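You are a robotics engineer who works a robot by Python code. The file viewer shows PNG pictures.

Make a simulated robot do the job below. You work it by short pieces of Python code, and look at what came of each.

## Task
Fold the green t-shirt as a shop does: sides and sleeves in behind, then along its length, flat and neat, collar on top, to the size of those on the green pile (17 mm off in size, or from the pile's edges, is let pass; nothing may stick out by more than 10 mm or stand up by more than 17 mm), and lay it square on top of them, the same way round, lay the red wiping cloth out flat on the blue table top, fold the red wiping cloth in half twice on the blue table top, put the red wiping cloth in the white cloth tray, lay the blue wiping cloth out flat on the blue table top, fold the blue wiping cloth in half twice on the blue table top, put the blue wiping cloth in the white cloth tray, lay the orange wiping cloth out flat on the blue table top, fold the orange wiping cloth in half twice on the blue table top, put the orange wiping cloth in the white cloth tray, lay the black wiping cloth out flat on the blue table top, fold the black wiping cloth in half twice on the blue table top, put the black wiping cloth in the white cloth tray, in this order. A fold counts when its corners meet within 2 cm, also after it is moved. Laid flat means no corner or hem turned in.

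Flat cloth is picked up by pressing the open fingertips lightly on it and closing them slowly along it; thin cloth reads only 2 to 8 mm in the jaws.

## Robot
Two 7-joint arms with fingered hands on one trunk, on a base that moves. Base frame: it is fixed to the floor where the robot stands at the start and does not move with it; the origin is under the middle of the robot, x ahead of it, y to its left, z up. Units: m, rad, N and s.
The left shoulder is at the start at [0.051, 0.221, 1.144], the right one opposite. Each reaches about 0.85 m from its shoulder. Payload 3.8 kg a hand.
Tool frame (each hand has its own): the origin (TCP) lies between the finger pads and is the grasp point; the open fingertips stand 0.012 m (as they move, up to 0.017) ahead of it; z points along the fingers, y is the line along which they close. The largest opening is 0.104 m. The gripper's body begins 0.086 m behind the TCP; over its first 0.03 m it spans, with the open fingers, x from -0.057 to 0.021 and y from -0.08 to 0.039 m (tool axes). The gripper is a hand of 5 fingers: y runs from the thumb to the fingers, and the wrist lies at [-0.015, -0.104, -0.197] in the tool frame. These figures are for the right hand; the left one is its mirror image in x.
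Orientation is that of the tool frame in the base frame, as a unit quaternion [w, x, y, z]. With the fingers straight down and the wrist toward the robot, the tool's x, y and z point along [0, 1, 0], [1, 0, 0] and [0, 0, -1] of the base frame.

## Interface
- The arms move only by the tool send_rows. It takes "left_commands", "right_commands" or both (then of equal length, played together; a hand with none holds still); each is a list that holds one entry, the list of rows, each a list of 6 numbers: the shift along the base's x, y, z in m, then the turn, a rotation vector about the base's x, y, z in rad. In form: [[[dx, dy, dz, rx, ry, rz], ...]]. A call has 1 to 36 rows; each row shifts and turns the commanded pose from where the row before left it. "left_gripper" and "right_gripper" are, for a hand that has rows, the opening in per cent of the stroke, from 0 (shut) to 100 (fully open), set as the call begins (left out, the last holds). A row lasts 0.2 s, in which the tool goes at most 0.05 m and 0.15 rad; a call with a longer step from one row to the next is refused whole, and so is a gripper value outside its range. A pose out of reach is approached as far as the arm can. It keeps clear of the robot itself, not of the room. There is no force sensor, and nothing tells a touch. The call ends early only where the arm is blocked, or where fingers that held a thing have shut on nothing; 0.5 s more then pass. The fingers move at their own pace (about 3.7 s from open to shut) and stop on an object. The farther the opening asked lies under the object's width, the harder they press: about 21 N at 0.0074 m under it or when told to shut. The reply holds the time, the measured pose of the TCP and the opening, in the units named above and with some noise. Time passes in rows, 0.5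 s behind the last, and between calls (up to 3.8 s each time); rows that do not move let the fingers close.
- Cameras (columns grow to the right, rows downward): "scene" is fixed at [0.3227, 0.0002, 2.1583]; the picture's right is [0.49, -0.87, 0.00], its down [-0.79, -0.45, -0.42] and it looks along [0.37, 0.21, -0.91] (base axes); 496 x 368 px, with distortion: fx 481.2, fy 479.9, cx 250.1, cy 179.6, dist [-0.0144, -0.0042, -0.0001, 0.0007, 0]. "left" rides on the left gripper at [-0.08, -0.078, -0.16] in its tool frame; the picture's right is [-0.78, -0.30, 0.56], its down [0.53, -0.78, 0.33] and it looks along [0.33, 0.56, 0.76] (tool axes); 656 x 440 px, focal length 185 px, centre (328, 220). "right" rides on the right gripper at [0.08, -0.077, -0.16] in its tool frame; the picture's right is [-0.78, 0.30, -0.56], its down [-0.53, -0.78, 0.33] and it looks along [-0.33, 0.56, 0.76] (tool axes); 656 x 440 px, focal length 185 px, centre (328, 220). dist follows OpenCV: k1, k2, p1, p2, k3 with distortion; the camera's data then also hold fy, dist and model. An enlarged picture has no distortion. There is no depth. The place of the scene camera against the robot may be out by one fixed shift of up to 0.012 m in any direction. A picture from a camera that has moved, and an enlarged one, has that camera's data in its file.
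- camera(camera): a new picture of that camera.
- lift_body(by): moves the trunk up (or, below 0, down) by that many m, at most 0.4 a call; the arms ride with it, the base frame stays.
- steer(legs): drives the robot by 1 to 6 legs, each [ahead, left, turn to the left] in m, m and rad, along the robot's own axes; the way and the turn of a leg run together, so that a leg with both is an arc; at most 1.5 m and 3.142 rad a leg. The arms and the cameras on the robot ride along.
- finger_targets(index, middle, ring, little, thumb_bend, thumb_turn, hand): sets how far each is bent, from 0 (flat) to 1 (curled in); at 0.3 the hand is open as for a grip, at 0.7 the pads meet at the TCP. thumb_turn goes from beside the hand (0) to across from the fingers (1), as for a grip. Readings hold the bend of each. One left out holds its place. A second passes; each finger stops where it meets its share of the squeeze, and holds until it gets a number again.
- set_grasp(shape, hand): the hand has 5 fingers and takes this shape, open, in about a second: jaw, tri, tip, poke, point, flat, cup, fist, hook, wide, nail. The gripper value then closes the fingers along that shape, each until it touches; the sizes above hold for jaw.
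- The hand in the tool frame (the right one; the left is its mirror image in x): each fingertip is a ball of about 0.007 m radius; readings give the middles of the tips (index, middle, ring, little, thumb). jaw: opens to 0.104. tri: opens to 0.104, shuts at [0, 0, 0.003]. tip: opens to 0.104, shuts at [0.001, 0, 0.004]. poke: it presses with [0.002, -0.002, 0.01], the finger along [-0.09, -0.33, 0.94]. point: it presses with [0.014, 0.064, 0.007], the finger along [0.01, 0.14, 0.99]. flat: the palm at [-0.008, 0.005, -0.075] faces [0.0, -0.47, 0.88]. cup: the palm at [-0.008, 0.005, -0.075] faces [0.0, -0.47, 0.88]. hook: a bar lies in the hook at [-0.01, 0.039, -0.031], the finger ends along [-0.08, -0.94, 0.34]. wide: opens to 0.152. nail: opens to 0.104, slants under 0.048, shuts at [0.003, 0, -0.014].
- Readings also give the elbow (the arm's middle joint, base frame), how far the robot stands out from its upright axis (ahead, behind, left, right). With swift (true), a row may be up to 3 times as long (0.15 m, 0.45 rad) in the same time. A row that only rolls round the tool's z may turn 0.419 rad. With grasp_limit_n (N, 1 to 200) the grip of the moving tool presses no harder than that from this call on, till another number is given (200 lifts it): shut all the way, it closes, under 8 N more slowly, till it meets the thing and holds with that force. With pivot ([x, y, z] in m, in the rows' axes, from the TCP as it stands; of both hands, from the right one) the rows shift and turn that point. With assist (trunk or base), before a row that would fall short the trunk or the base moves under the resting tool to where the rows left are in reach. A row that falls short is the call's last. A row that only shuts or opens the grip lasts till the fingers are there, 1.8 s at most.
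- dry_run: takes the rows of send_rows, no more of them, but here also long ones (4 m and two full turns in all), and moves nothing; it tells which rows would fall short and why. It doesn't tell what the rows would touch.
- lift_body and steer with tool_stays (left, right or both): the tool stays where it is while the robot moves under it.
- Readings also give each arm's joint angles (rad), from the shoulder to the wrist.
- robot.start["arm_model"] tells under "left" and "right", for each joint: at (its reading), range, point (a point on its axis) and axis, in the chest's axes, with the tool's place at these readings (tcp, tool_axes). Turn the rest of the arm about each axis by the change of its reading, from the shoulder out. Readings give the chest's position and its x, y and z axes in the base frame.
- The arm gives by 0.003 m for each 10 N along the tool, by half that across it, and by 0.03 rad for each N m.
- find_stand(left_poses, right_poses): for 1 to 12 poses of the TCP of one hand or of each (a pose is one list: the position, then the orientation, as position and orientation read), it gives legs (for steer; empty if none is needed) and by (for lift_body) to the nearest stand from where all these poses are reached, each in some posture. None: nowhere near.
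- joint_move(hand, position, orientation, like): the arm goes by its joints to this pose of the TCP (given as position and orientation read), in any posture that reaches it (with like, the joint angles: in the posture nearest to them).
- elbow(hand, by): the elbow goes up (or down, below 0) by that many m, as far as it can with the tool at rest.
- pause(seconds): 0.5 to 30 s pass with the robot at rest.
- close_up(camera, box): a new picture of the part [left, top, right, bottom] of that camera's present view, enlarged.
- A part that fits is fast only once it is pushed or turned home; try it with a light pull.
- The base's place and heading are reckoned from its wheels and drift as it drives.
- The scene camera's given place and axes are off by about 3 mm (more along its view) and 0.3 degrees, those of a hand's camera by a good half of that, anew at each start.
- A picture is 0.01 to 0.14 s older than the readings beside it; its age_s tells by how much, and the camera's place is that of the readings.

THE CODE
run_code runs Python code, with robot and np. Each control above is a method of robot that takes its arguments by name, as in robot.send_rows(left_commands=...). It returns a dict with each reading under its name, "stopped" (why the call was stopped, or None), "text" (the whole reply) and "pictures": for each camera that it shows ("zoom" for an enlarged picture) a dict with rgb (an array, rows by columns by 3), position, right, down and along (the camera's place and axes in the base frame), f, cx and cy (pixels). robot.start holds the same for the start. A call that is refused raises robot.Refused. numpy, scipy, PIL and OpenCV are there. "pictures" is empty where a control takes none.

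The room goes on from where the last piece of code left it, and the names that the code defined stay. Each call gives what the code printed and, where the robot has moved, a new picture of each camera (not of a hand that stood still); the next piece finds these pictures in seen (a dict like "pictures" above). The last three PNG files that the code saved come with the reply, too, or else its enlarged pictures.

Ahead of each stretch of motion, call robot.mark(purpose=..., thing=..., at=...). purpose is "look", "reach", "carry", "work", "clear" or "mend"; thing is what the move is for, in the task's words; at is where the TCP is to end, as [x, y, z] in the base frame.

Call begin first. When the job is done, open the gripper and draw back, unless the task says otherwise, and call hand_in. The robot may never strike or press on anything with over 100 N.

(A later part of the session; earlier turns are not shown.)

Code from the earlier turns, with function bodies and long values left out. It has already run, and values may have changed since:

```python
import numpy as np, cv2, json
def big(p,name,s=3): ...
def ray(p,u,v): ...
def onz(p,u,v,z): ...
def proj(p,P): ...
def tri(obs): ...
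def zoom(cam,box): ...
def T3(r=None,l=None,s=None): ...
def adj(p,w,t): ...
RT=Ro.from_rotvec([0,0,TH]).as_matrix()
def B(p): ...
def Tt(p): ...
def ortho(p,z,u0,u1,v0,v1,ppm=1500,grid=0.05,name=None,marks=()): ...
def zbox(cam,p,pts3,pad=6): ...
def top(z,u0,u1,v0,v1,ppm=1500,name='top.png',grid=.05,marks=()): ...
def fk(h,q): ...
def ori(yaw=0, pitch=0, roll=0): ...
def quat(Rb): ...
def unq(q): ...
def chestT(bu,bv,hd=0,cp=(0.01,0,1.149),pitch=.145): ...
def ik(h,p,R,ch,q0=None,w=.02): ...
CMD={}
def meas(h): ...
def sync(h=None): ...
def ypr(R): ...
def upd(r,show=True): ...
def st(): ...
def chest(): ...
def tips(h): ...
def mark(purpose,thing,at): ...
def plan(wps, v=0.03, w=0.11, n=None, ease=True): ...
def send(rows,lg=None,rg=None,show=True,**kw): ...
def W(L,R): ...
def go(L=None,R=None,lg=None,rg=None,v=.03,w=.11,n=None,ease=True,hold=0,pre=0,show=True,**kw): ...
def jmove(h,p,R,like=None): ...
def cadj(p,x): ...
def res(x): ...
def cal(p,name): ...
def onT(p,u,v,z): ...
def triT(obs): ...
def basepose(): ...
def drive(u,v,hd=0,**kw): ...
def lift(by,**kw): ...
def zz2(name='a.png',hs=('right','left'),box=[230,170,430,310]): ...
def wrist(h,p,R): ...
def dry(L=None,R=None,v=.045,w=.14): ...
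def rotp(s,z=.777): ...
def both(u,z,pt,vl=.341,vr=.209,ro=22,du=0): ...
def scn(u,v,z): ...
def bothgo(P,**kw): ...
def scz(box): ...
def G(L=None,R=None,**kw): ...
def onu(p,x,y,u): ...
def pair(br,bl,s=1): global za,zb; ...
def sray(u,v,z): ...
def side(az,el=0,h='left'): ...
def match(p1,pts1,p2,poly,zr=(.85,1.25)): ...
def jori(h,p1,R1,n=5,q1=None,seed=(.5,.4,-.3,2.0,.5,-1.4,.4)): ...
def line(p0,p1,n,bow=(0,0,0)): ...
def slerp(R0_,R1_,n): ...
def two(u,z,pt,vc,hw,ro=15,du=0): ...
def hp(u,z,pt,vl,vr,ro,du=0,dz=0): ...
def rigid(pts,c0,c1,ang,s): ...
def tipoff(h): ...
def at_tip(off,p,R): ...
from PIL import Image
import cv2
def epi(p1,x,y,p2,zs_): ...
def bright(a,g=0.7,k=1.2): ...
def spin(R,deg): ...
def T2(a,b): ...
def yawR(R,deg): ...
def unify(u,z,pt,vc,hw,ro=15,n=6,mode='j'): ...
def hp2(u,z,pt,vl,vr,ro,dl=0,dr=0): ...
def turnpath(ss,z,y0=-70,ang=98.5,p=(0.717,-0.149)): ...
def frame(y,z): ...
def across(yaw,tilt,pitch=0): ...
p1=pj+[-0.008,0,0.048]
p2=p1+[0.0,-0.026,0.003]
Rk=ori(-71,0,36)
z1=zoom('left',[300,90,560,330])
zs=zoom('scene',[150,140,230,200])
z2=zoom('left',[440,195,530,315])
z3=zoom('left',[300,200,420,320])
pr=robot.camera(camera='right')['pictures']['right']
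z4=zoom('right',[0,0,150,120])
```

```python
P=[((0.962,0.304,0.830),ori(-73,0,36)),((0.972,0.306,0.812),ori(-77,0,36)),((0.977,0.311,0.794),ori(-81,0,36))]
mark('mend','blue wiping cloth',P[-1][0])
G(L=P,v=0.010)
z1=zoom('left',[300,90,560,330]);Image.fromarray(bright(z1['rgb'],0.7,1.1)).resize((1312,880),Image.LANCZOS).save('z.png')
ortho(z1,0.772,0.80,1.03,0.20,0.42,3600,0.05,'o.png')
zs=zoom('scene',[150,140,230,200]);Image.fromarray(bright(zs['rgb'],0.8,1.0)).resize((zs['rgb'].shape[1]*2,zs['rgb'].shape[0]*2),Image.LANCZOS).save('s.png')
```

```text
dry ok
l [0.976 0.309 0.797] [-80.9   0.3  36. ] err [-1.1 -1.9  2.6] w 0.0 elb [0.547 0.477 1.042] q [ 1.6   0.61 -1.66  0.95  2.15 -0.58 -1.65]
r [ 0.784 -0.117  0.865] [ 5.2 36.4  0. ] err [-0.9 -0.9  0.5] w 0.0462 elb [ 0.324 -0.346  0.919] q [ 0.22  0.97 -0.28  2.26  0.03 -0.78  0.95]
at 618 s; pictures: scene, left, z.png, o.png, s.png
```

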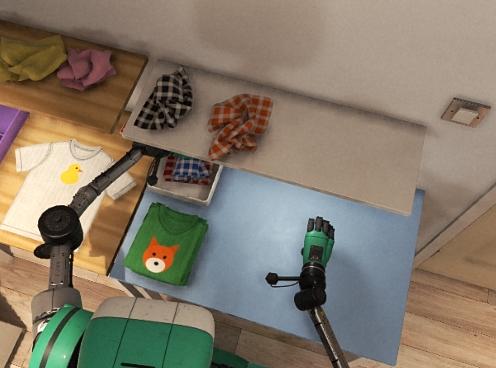

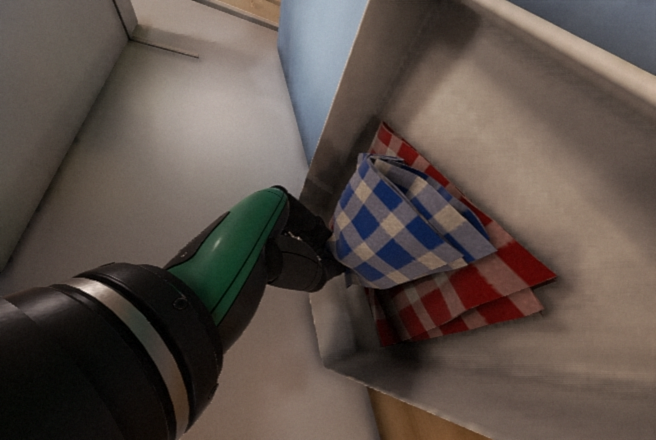

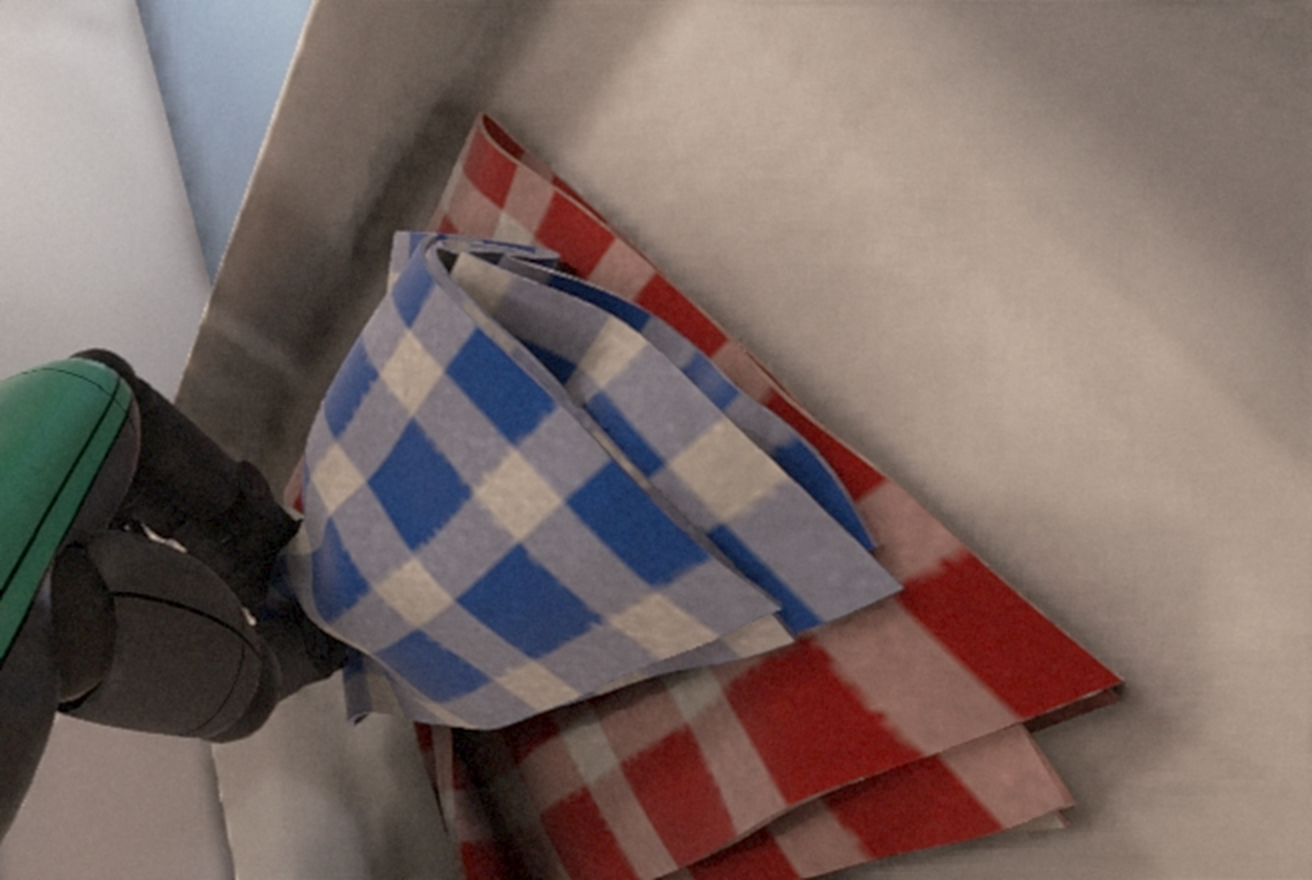

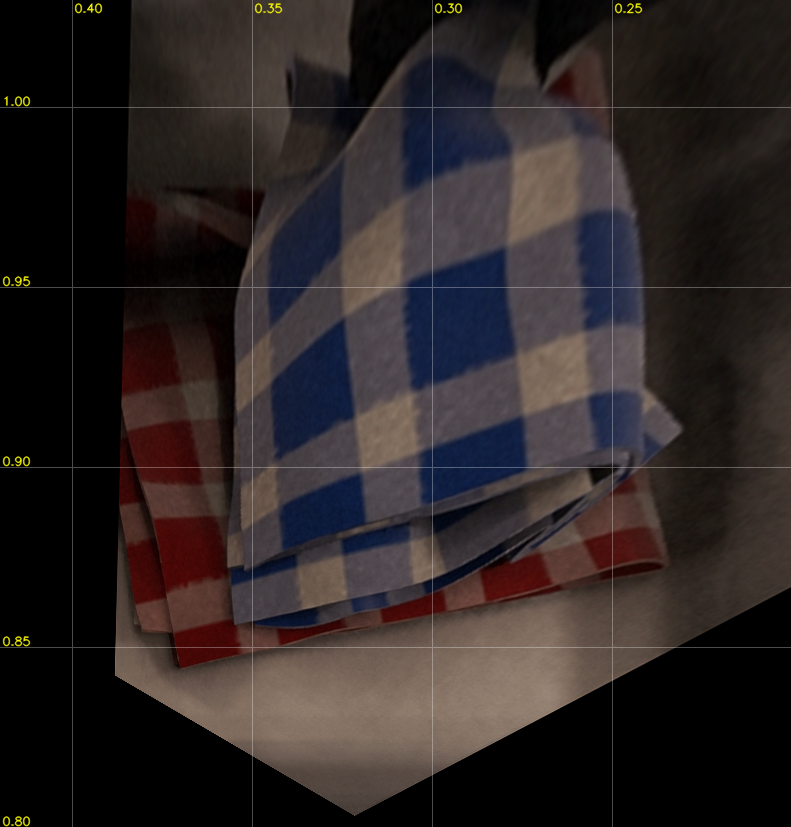

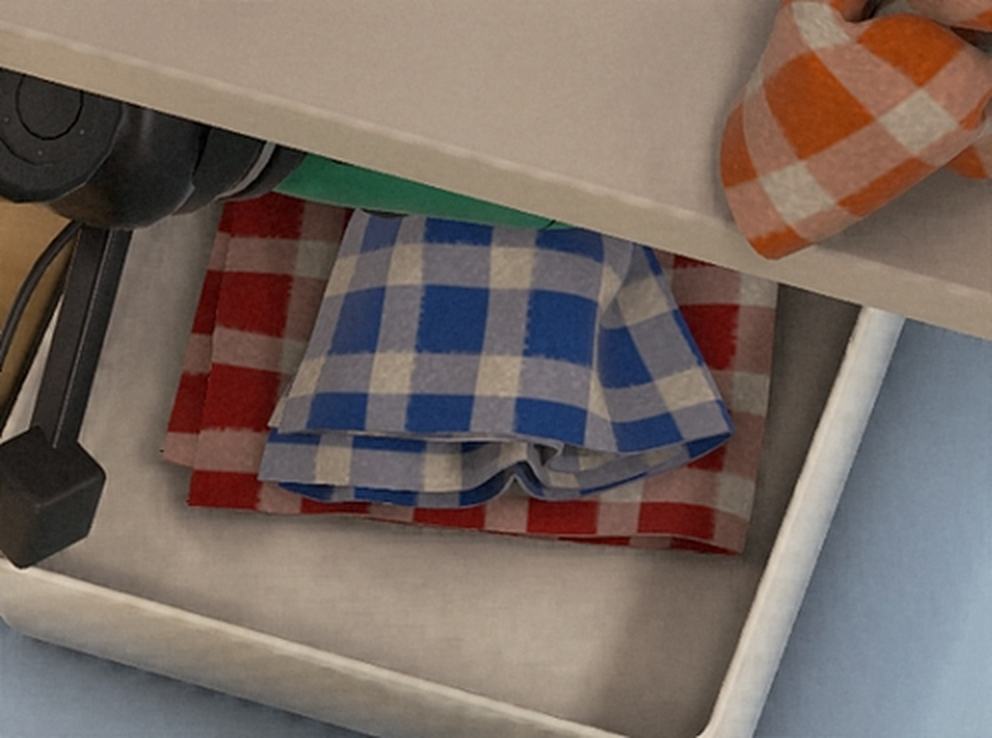

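```python
z2=zoom('left',[440,200,530,290]);Image.fromarray(bright(z2['rgb'],0.7,1.1)).resize((1312,880),Image.LANCZOS).save('z.png')
zs=zoom('scene',[165,165,215,190]);Image.fromarray(bright(zs['rgb'],0.8,1.0)).resize((zs['rgb'].shape[1]*2,zs['rgb'].shape[0]*2),Image.LANCZOS).save('s.png')
z4=zoom('right',[0,20,150,140]);Image.fromarray(bright(z4['rgb'],0.7,1.1)).resize((1312,880),Image.LANCZOS).save('r.png')
print(np.round(tips('left'),3))
```

```text
[[0.975 0.304 0.789]
 [0.988 0.307 0.8  ]
 [0.997 0.313 0.812]
 [1.003 0.313 0.831]
 [0.976 0.32  0.793]]
at 618 s; pictures: z.png, s.png, r.png
```

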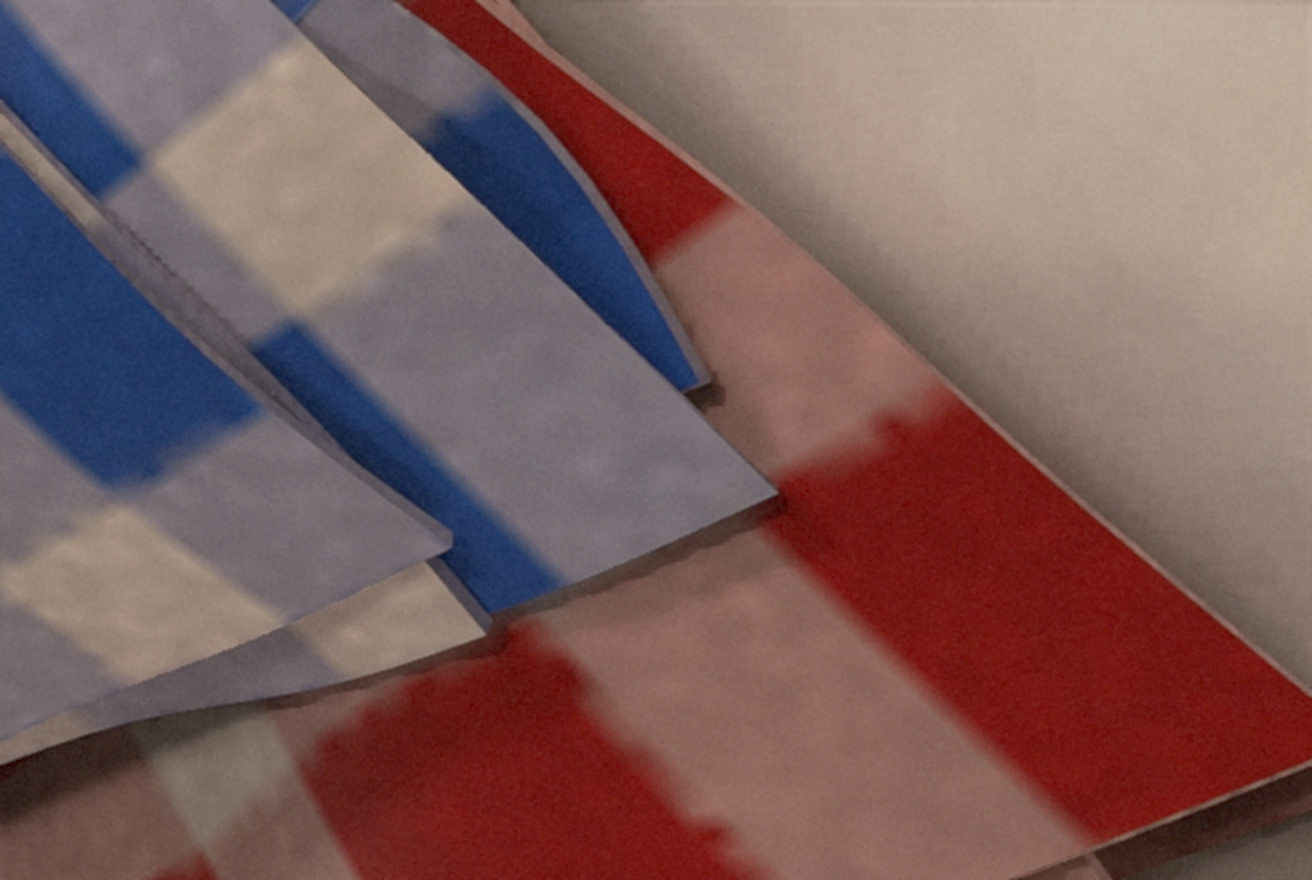

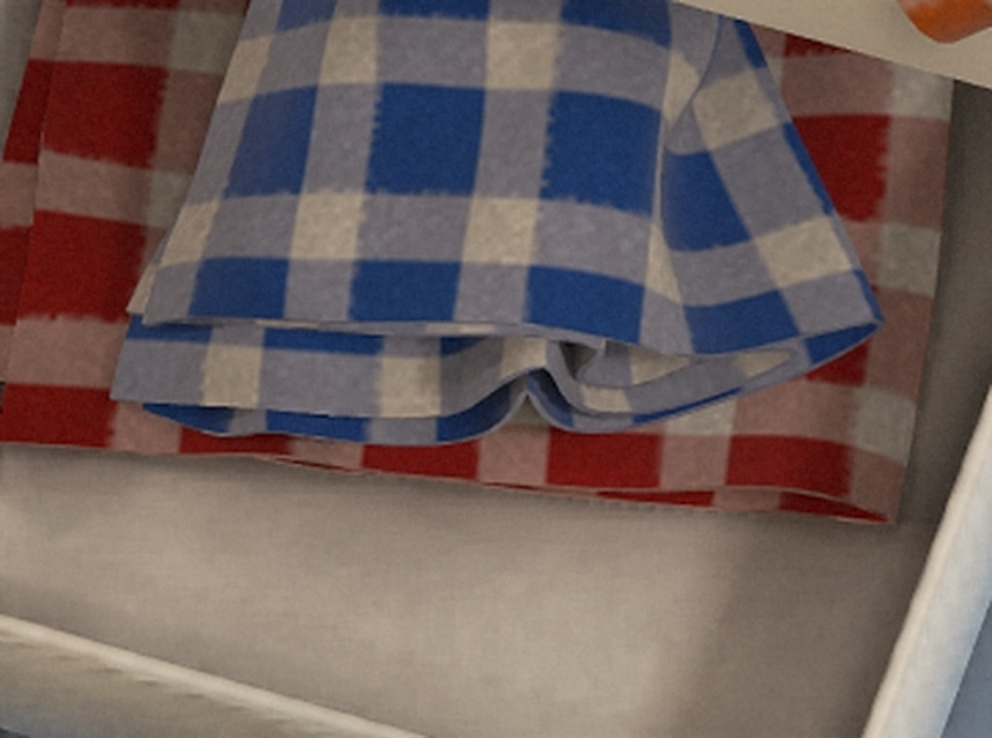

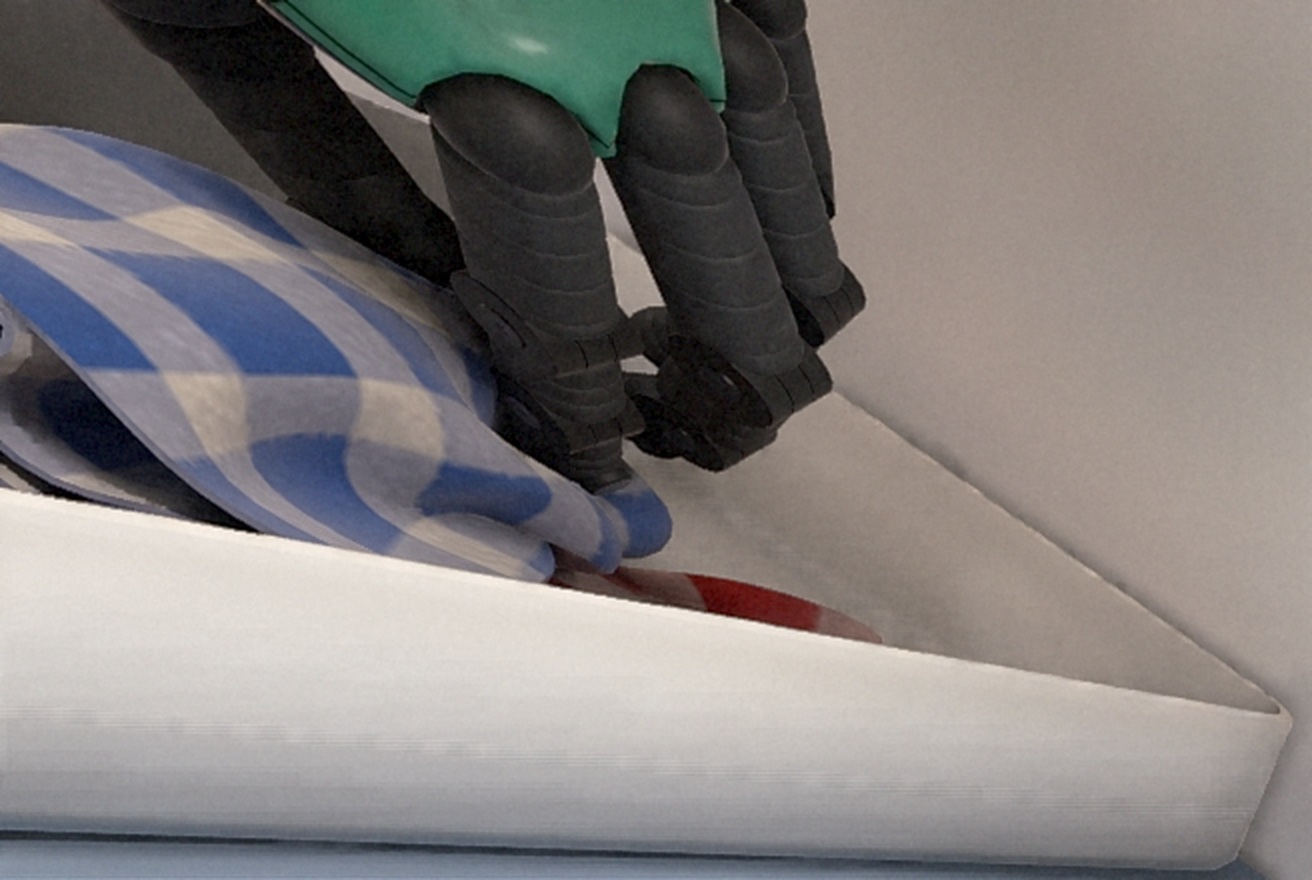

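```python
p3=np.array([0.977,0.314,0.790]); R3=ori(-81,0,36)
mark('mend','blue wiping cloth',p3)
go(L=[(p3,R3)],lg=55,n=4,ease=False,hold=6)
print(np.round(tips('left'),3))
z1=zoom('left',[300,90,560,330]);Image.fromarray(bright(z1['rgb'],0.7,1.1)).resize((1312,880),Image.LANCZOS).save('z.png')
ortho(z1,0.775,0.80,1.03,0.20,0.42,3600,0.05,'o.png')
z4=zoom('right',[0,20,150,140]);Image.fromarray(bright(z4['rgb'],0.7,1.1)).resize((1312,880),Image.LANCZOS).save('r.png')
```

```text
l [0.976 0.313 0.791] [-81.    0.3  35.9] err [-0.6 -1.2  1.1] w 0.056 elb [0.547 0.477 1.038] q [ 1.59  0.61 -1.64  0.94  2.15 -0.59 -1.67]
r [ 0.785 -0.117  0.865] [ 5.3 36.3 -0. ] err [-0.6 -0.7  0.3] w 0.0462 elb [ 0.324 -0.346  0.919] q [ 0.22  0.97 -0.28  2.26  0.03 -0.78  0.95]
[[0.979 0.278 0.785]
 [0.993 0.28  0.794]
 [1.004 0.281 0.807]
 [1.01  0.279 0.826]
 [0.972 0.35  0.788]]
at 620 s; pictures: scene, left, z.png, o.png, r.png
```

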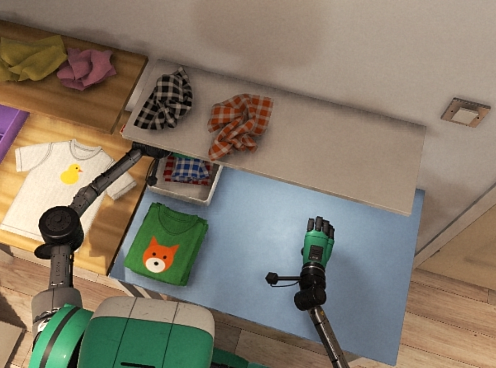

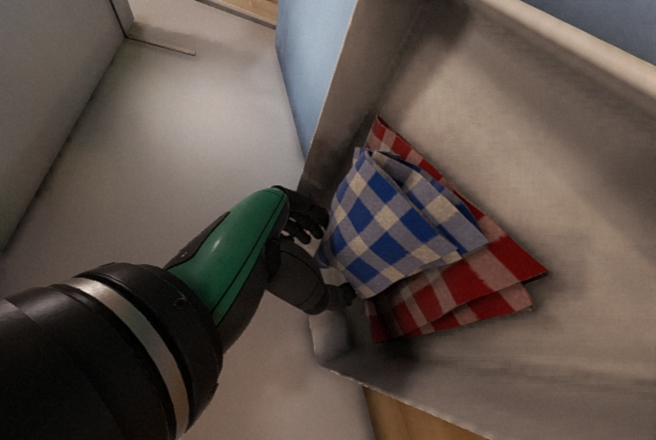

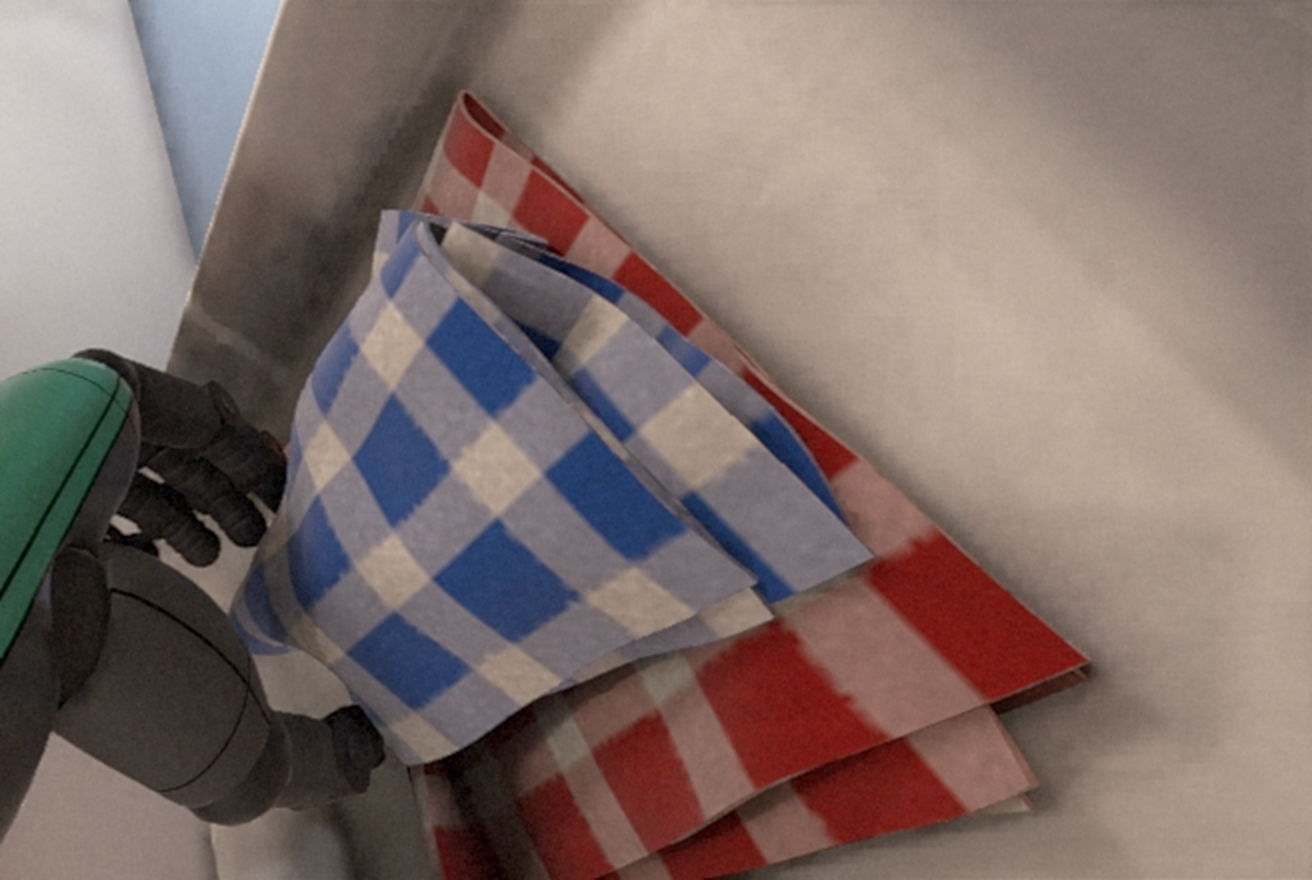

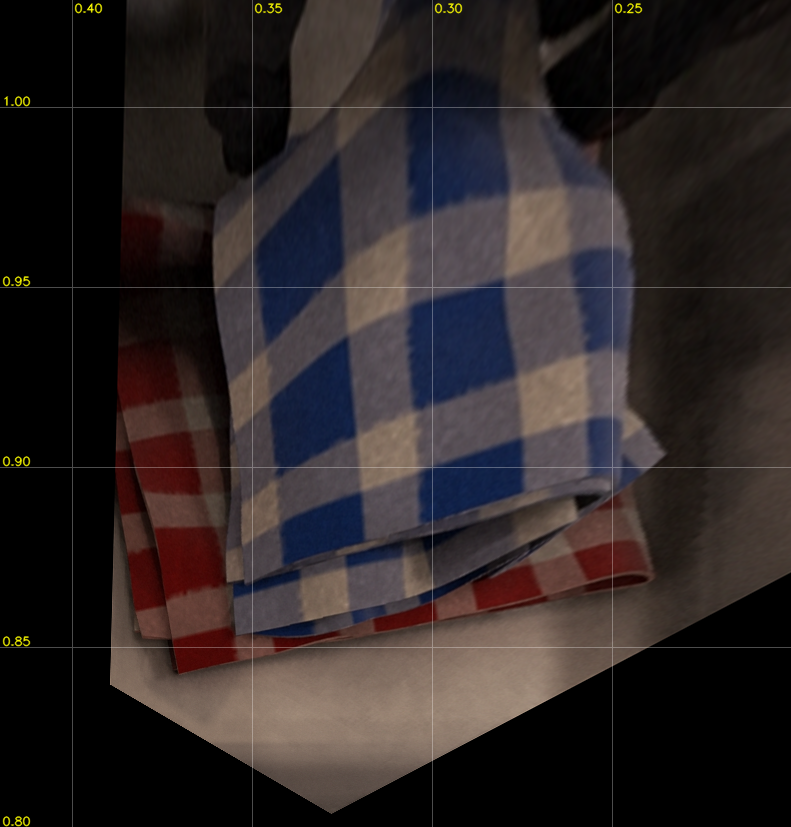

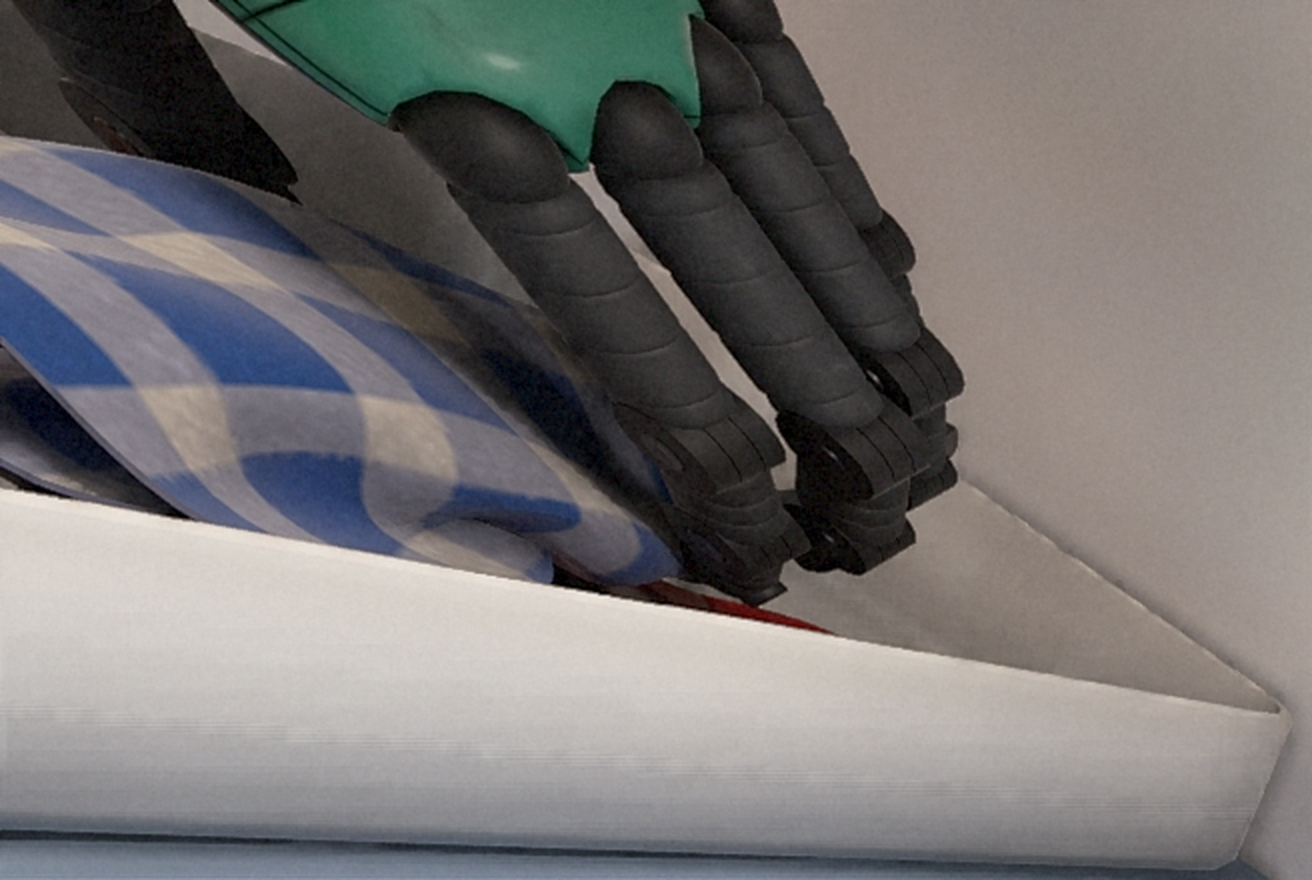

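```python
def camp(h,p,R): return np.array(p)+R@np.array([-0.08 if h=='left' else 0.08,-0.078,-0.16])
P=[((0.952,0.312,0.838),ori(-76,0,38)),((0.915,0.305,0.885),ori(-72,0,48)),((0.865,0.29,0.94),ori(-72,0,56)),((0.79,0.22,1.0),ori(-76,0,58)),((0.72,0.10,1.05),ori(-85,0,58))]
for p,R in P: print(np.round(wrist('left',p,R),3),np.round(camp('left',p,R),3))
dry(L=P)
```

```text
[0.821 0.386 1.002] [0.776 0.349 0.915]
[0.753 0.362 1.028] [0.727 0.326 0.933]
[0.686 0.341 1.063] [0.672 0.309 0.963]
[0.61  0.282 1.117] [0.598 0.253 1.017]
[0.552 0.19  1.167] [0.536 0.162 1.067]
dry ok
at 620 s; pictures: scene
```

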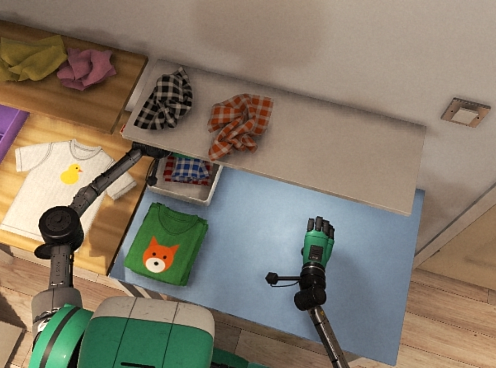

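```python
mark('mend','blue wiping cloth',P[1][0])
go(L=[((0.970,0.312,0.793),R3)],lg=0,n=10,ease=False,hold=1)
G(L=P[:2],v=0.02)
z1=zoom('left',[300,90,560,330]);Image.fromarray(bright(z1['rgb'],0.7,1.1)).resize((1312,880),Image.LANCZOS).save('z.png')
zs=zoom('scene',[150,130,230,200]);Image.fromarray(bright(zs['rgb'],0.8,1.0)).resize((zs['rgb'].shape[1]*2,zs['rgb'].shape[0]*2),Image.LANCZOS).save('s.png')
```

```text
l [0.969 0.311 0.794] [-81.    0.3  35.9] err [-0.7 -0.8  0.9] w 0.0 elb [0.543 0.485 1.042] q [ 1.6   0.64 -1.66  1.    2.13 -0.57 -1.63]
r [ 0.785 -0.117  0.865] [ 5.2 36.4  0. ] err [-0.6 -0.7  0.4] w 0.0462 elb [ 0.324 -0.346  0.919] q [ 0.22  0.97 -0.28  2.26  0.03 -0.78  0.95]
dry ok
l [0.914 0.305 0.886] [-72.2   0.1  47.9] err [-0.8 -0.4  1.2] w 0.0 elb [0.496 0.544 1.129] q [ 2.05  0.89 -2.09  1.67  1.06 -0.32 -0.32]
r [ 0.784 -0.117  0.865] [ 5.3 36.3 -0. ] err [-0.7 -0.8  0.2] w 0.0462 elb [ 0.324 -0.346  0.919] q [ 0.22  0.97 -0.28  2.26  0.03 -0.78  0.95]
at 628 s; pictures: scene, left, z.png, s.png
```

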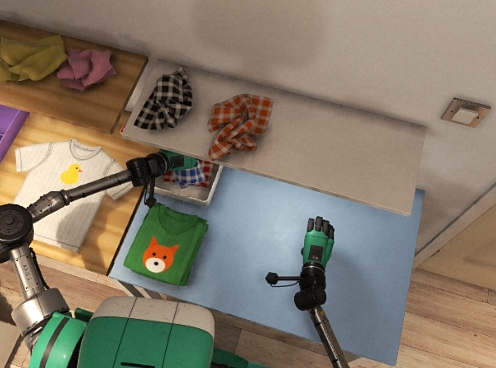

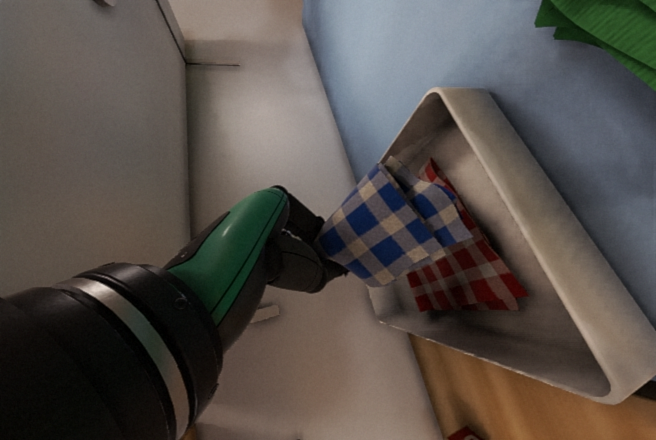

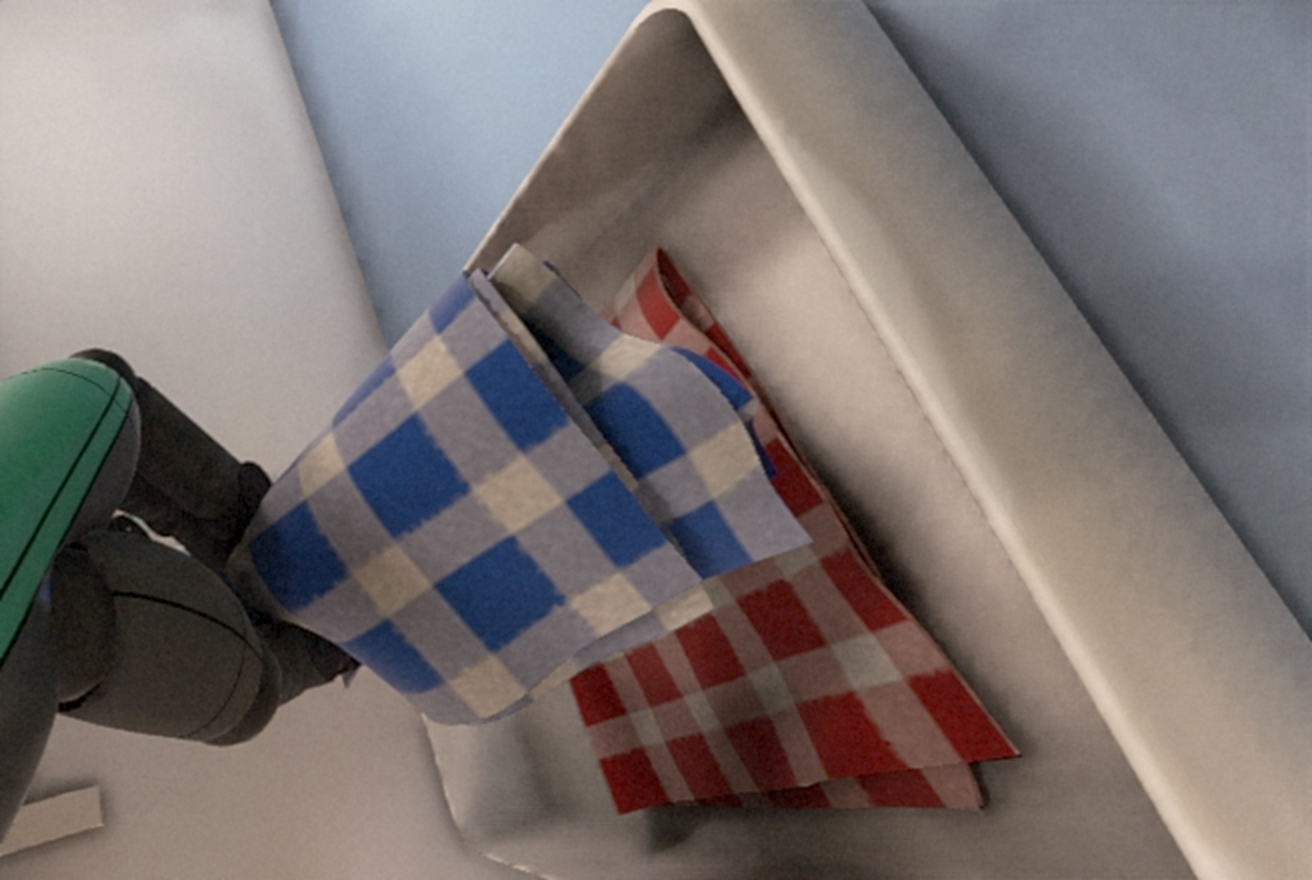

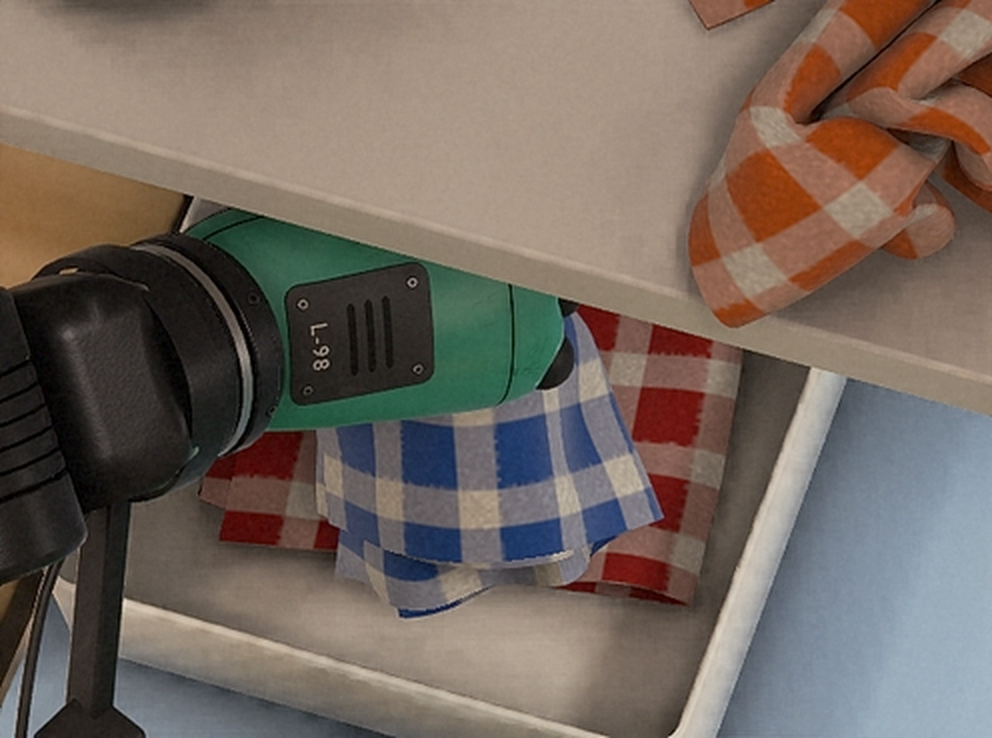

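```python
L=[((0.865,0.29,0.94),ori(-72,0,56)),((0.785,0.22,0.99),ori(-76,0,62)),((0.73,0.10,1.04),ori(-80,0,70))]
Rs_=slerp(CMD['right'][1],side(70,0,'right'),3)
R=[((0.765,-0.115,0.885),Rs_[0]),((0.735,-0.10,0.905),Rs_[1]),((0.70,-0.07,0.925),Rs_[2])]
for (p,Rm) in R: print(np.round(wrist('right',p,Rm),3),np.round(camp('right',p,Rm),3))
for (p,Rm) in L: print(np.round(wrist('left',p,Rm),3),np.round(camp('left',p,Rm),3))
mark('mend','blue wiping cloth',L[-1][0])
G(L,R,v=0.03,rg=50)
pair([200,60,480,300],[280,80,560,320])
zs=top(0.98,0.55,0.82,-0.1,0.25,2400)
```

```text
[ 0.579 -0.206  0.969] [ 0.609 -0.111  1.002]
[ 0.561 -0.234  0.948] [ 0.592 -0.165  1.021]
[ 0.535 -0.22   0.91 ] [ 0.572 -0.194  1.005]
[0.686 0.341 1.063] [0.672 0.309 0.963]
[0.598 0.281 1.096] [0.593 0.252 0.994]
[0.535 0.171 1.121] [0.541 0.146 1.02 ]
dry ok
l [0.73  0.099 1.041] [-80.1  -0.1  69.9] err [-0.5 -0.7  1.1] w 0.0 elb [0.527 0.498 1.165] q [ 2.12  0.7  -1.74  2.37  0.46 -1.11  0.25]
r [ 0.7   -0.07   0.925] [-20.3  -0.   90.2] err [-0.2 -0.5  0. ] w 0.0512 elb [ 0.252 -0.377  0.978] q [-0.41  1.15  0.13  2.27  1.07  0.16  1.47]
at 632 s; pictures: scene, right, left, a.png, top.png
```

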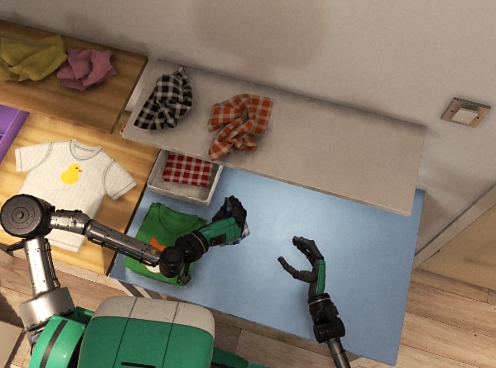

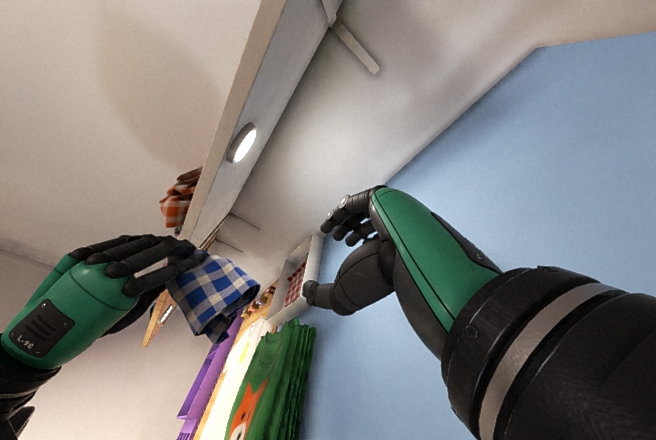

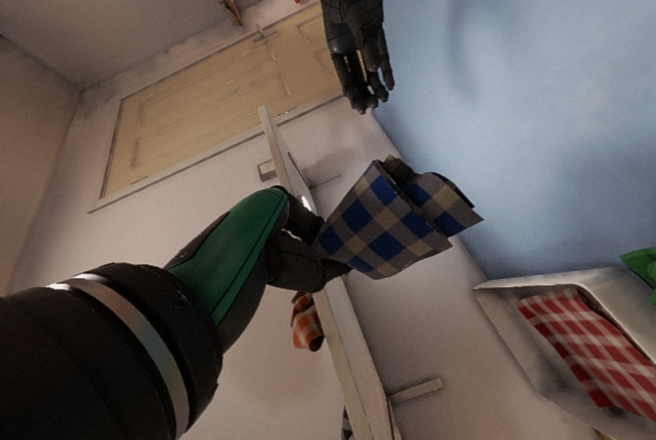

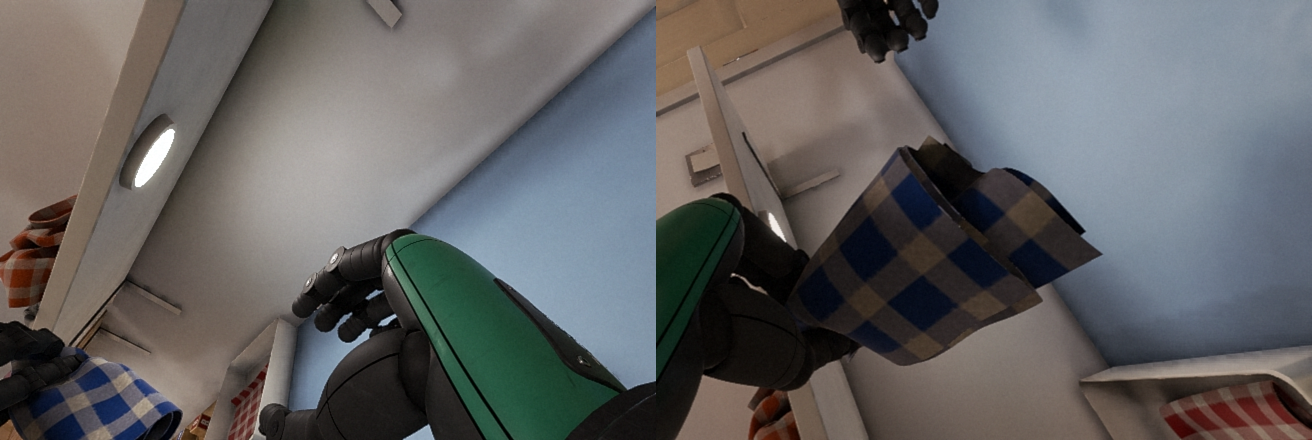

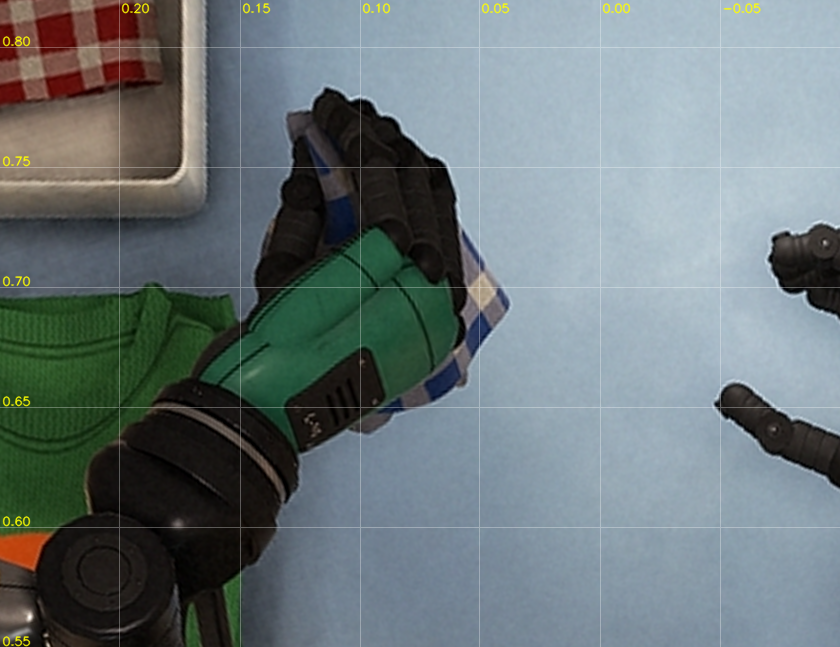

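```python
zr=zoom('right',[150,235,290,355]); zl=zoom('left',[300,130,500,300])
Image.fromarray(bright(zr['rgb'],0.75,1.1)).resize((1312,880),Image.LANCZOS).save('r.png')
Image.fromarray(bright(zl['rgb'],0.6,1.2)).resize((1312,880),Image.LANCZOS).save('l.png')
```

```text
at 632 s; pictures: r.png, l.png
```

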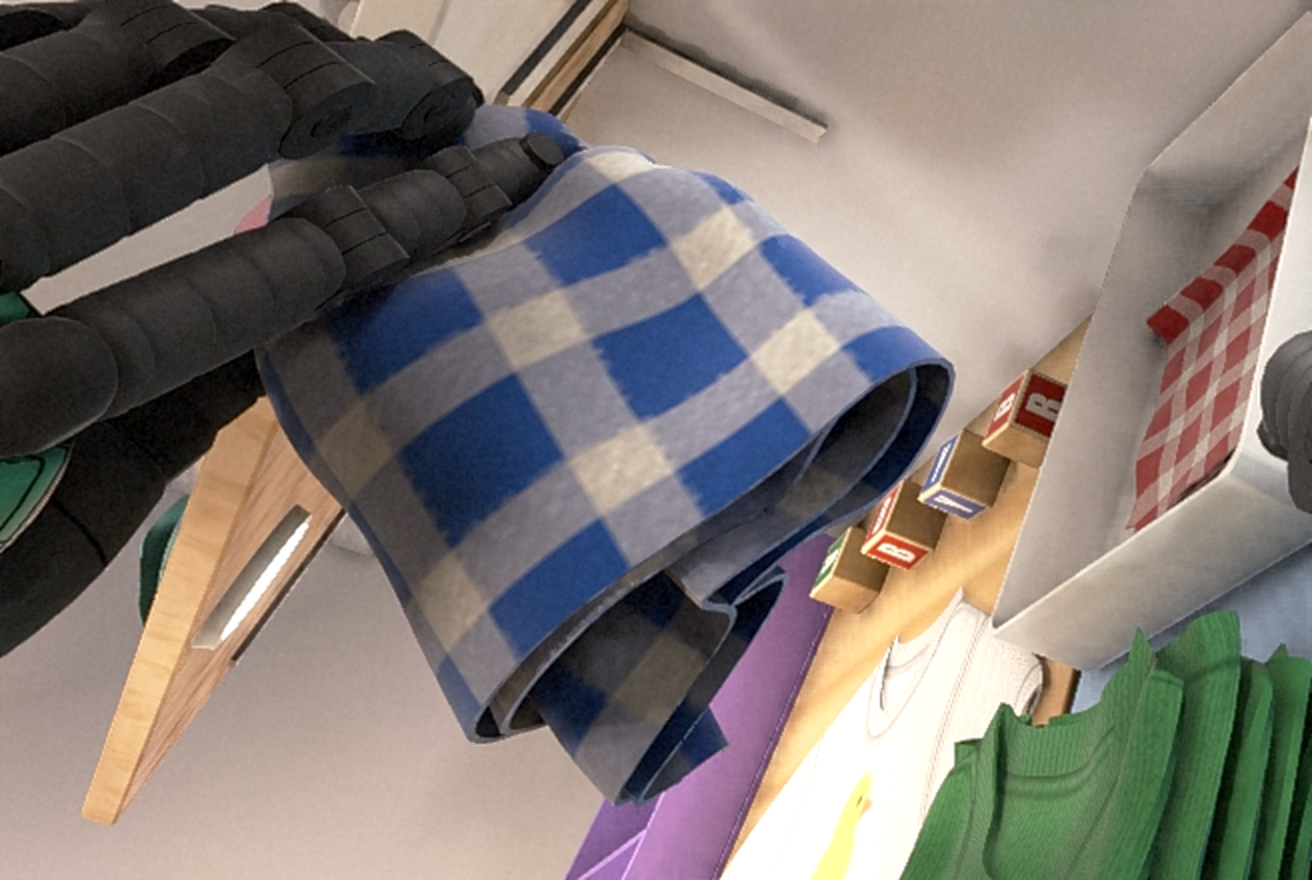

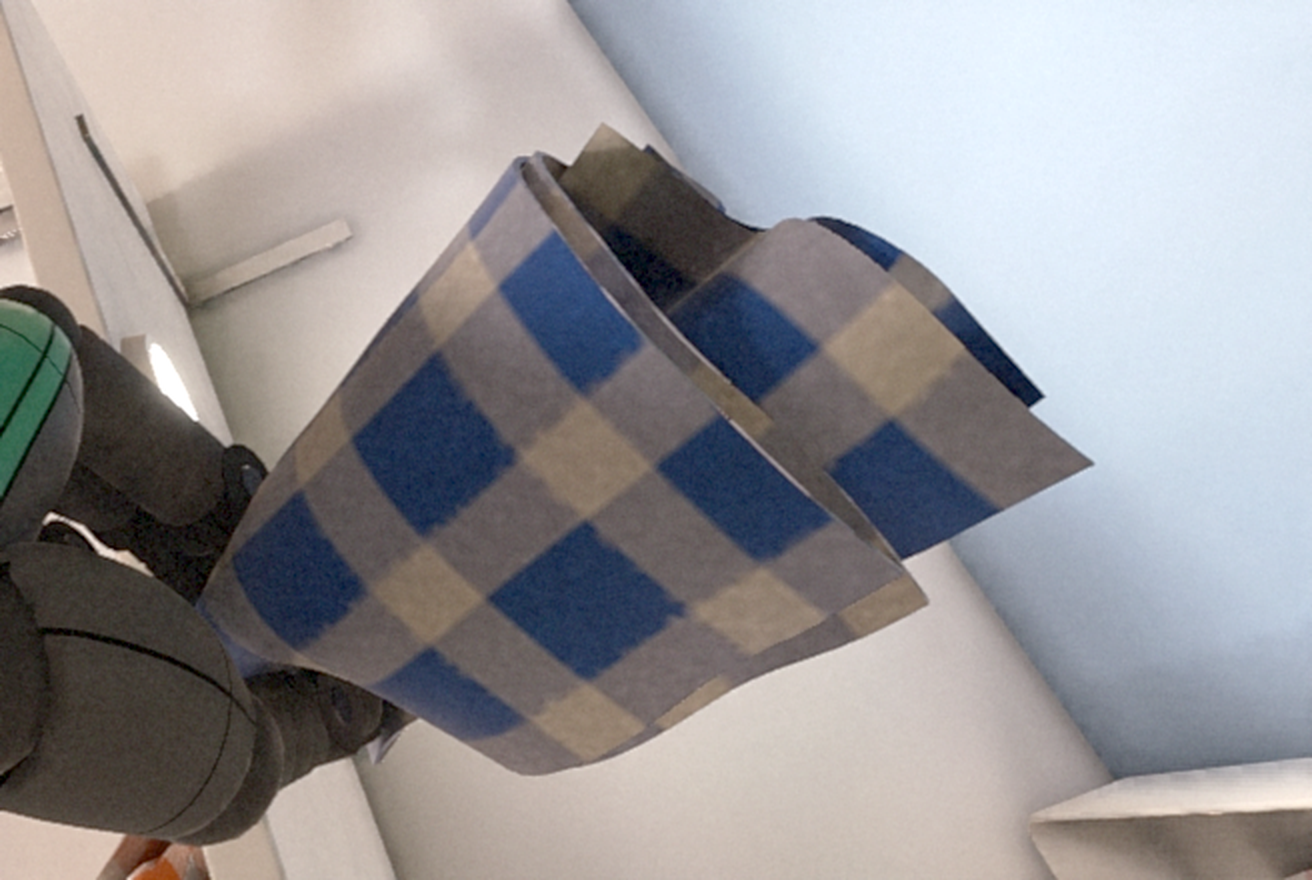

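```python
def pnp(pic,obj,px,s=2):
    K=np.array([[pic['f'],0,pic['cx']],[0,pic['f'],pic['cy']],[0,0,1.]])
    n,rv,tv,err=cv2.solvePnPGeneric(np.array(obj,float),np.array(px,float)/s,K,None,flags=cv2.SOLVEPNP_IPPE)
    Rc=np.array([pic['right'],pic['down'],pic['along']]).T
    out=[]
    for r_,t_,e in zip(rv,tv,err):
        Rm=RT.T@Rc@cv2.Rodrigues(r_)[0]; t=Tt(np.array(pic['position'])+Rc@t_.ravel())
        out.append((t,Rm,float(e[0])))
    return out
d=0.0295
for t,Rm,e in pnp(zr,[(0,0,0),(-d,0,0),(0,d,0),(-d,d,0),(0,2*d,0)],[(795,350),(625,470),(710,248),(535,330),(620,165)]):
    print(np.round(t,3),'x(to fold)',np.round(Rm[:,0],2),'y(to closed corner)',np.round(Rm[:,1],2),'n',np.round(Rm[:,2],2),e)
q=proj(zs,B([0.694,0.038,0.98]))
print(triT([(zr,945/2,365/2),(zs,*q)]))
q=proj(zs,B([0.700,0.049,0.98]))
print(triT([(zr,795/2,350/2),(zs,*q)]))
print('white c3r1',T2((450,600),(590,455)), 'ridge end',T2((478,740),(520,158)))
print(np.round(tips('left'),3)); print(np.round(CMD['left'][1],2))
```

```text
[0.702 0.056 0.97 ] x(to fold) [ 0.83 -0.12 -0.54] y(to closed corner) [0.55 0.32 0.77] n [ 0.08 -0.94  0.34] 3.3440281842516604
[0.707 0.068 0.968] x(to fold) [ 0.56 -0.65 -0.52] y(to closed corner) [ 0.07 -0.58  0.81] n [-0.82 -0.49 -0.28] 6.696070233107964
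(array([0.704, 0.041, 0.948]), [array([-0. ,  0.4]), array([ 0.1, -0.1])])
(array([0.702, 0.05 , 0.972]), [array([ 1.1, -3. ]), array([-0.7,  0.7])])
white c3r1 ([0.665, 0.107, 0.993], np.float64(10.9)) ridge end ([0.641, 0.076, 0.984], np.float64(5.9))
[[0.733 0.095 1.032]
 [0.737 0.096 1.05 ]
 [0.74  0.101 1.066]
 [0.733 0.098 1.086]
 [0.73  0.112 1.039]]
[[ 0.34  0.17  0.93]
 [ 0.06 -0.98  0.16]
 [ 0.94 -0.   -0.34]]
at 632 s; pictures: none, as the robot has not moved
```

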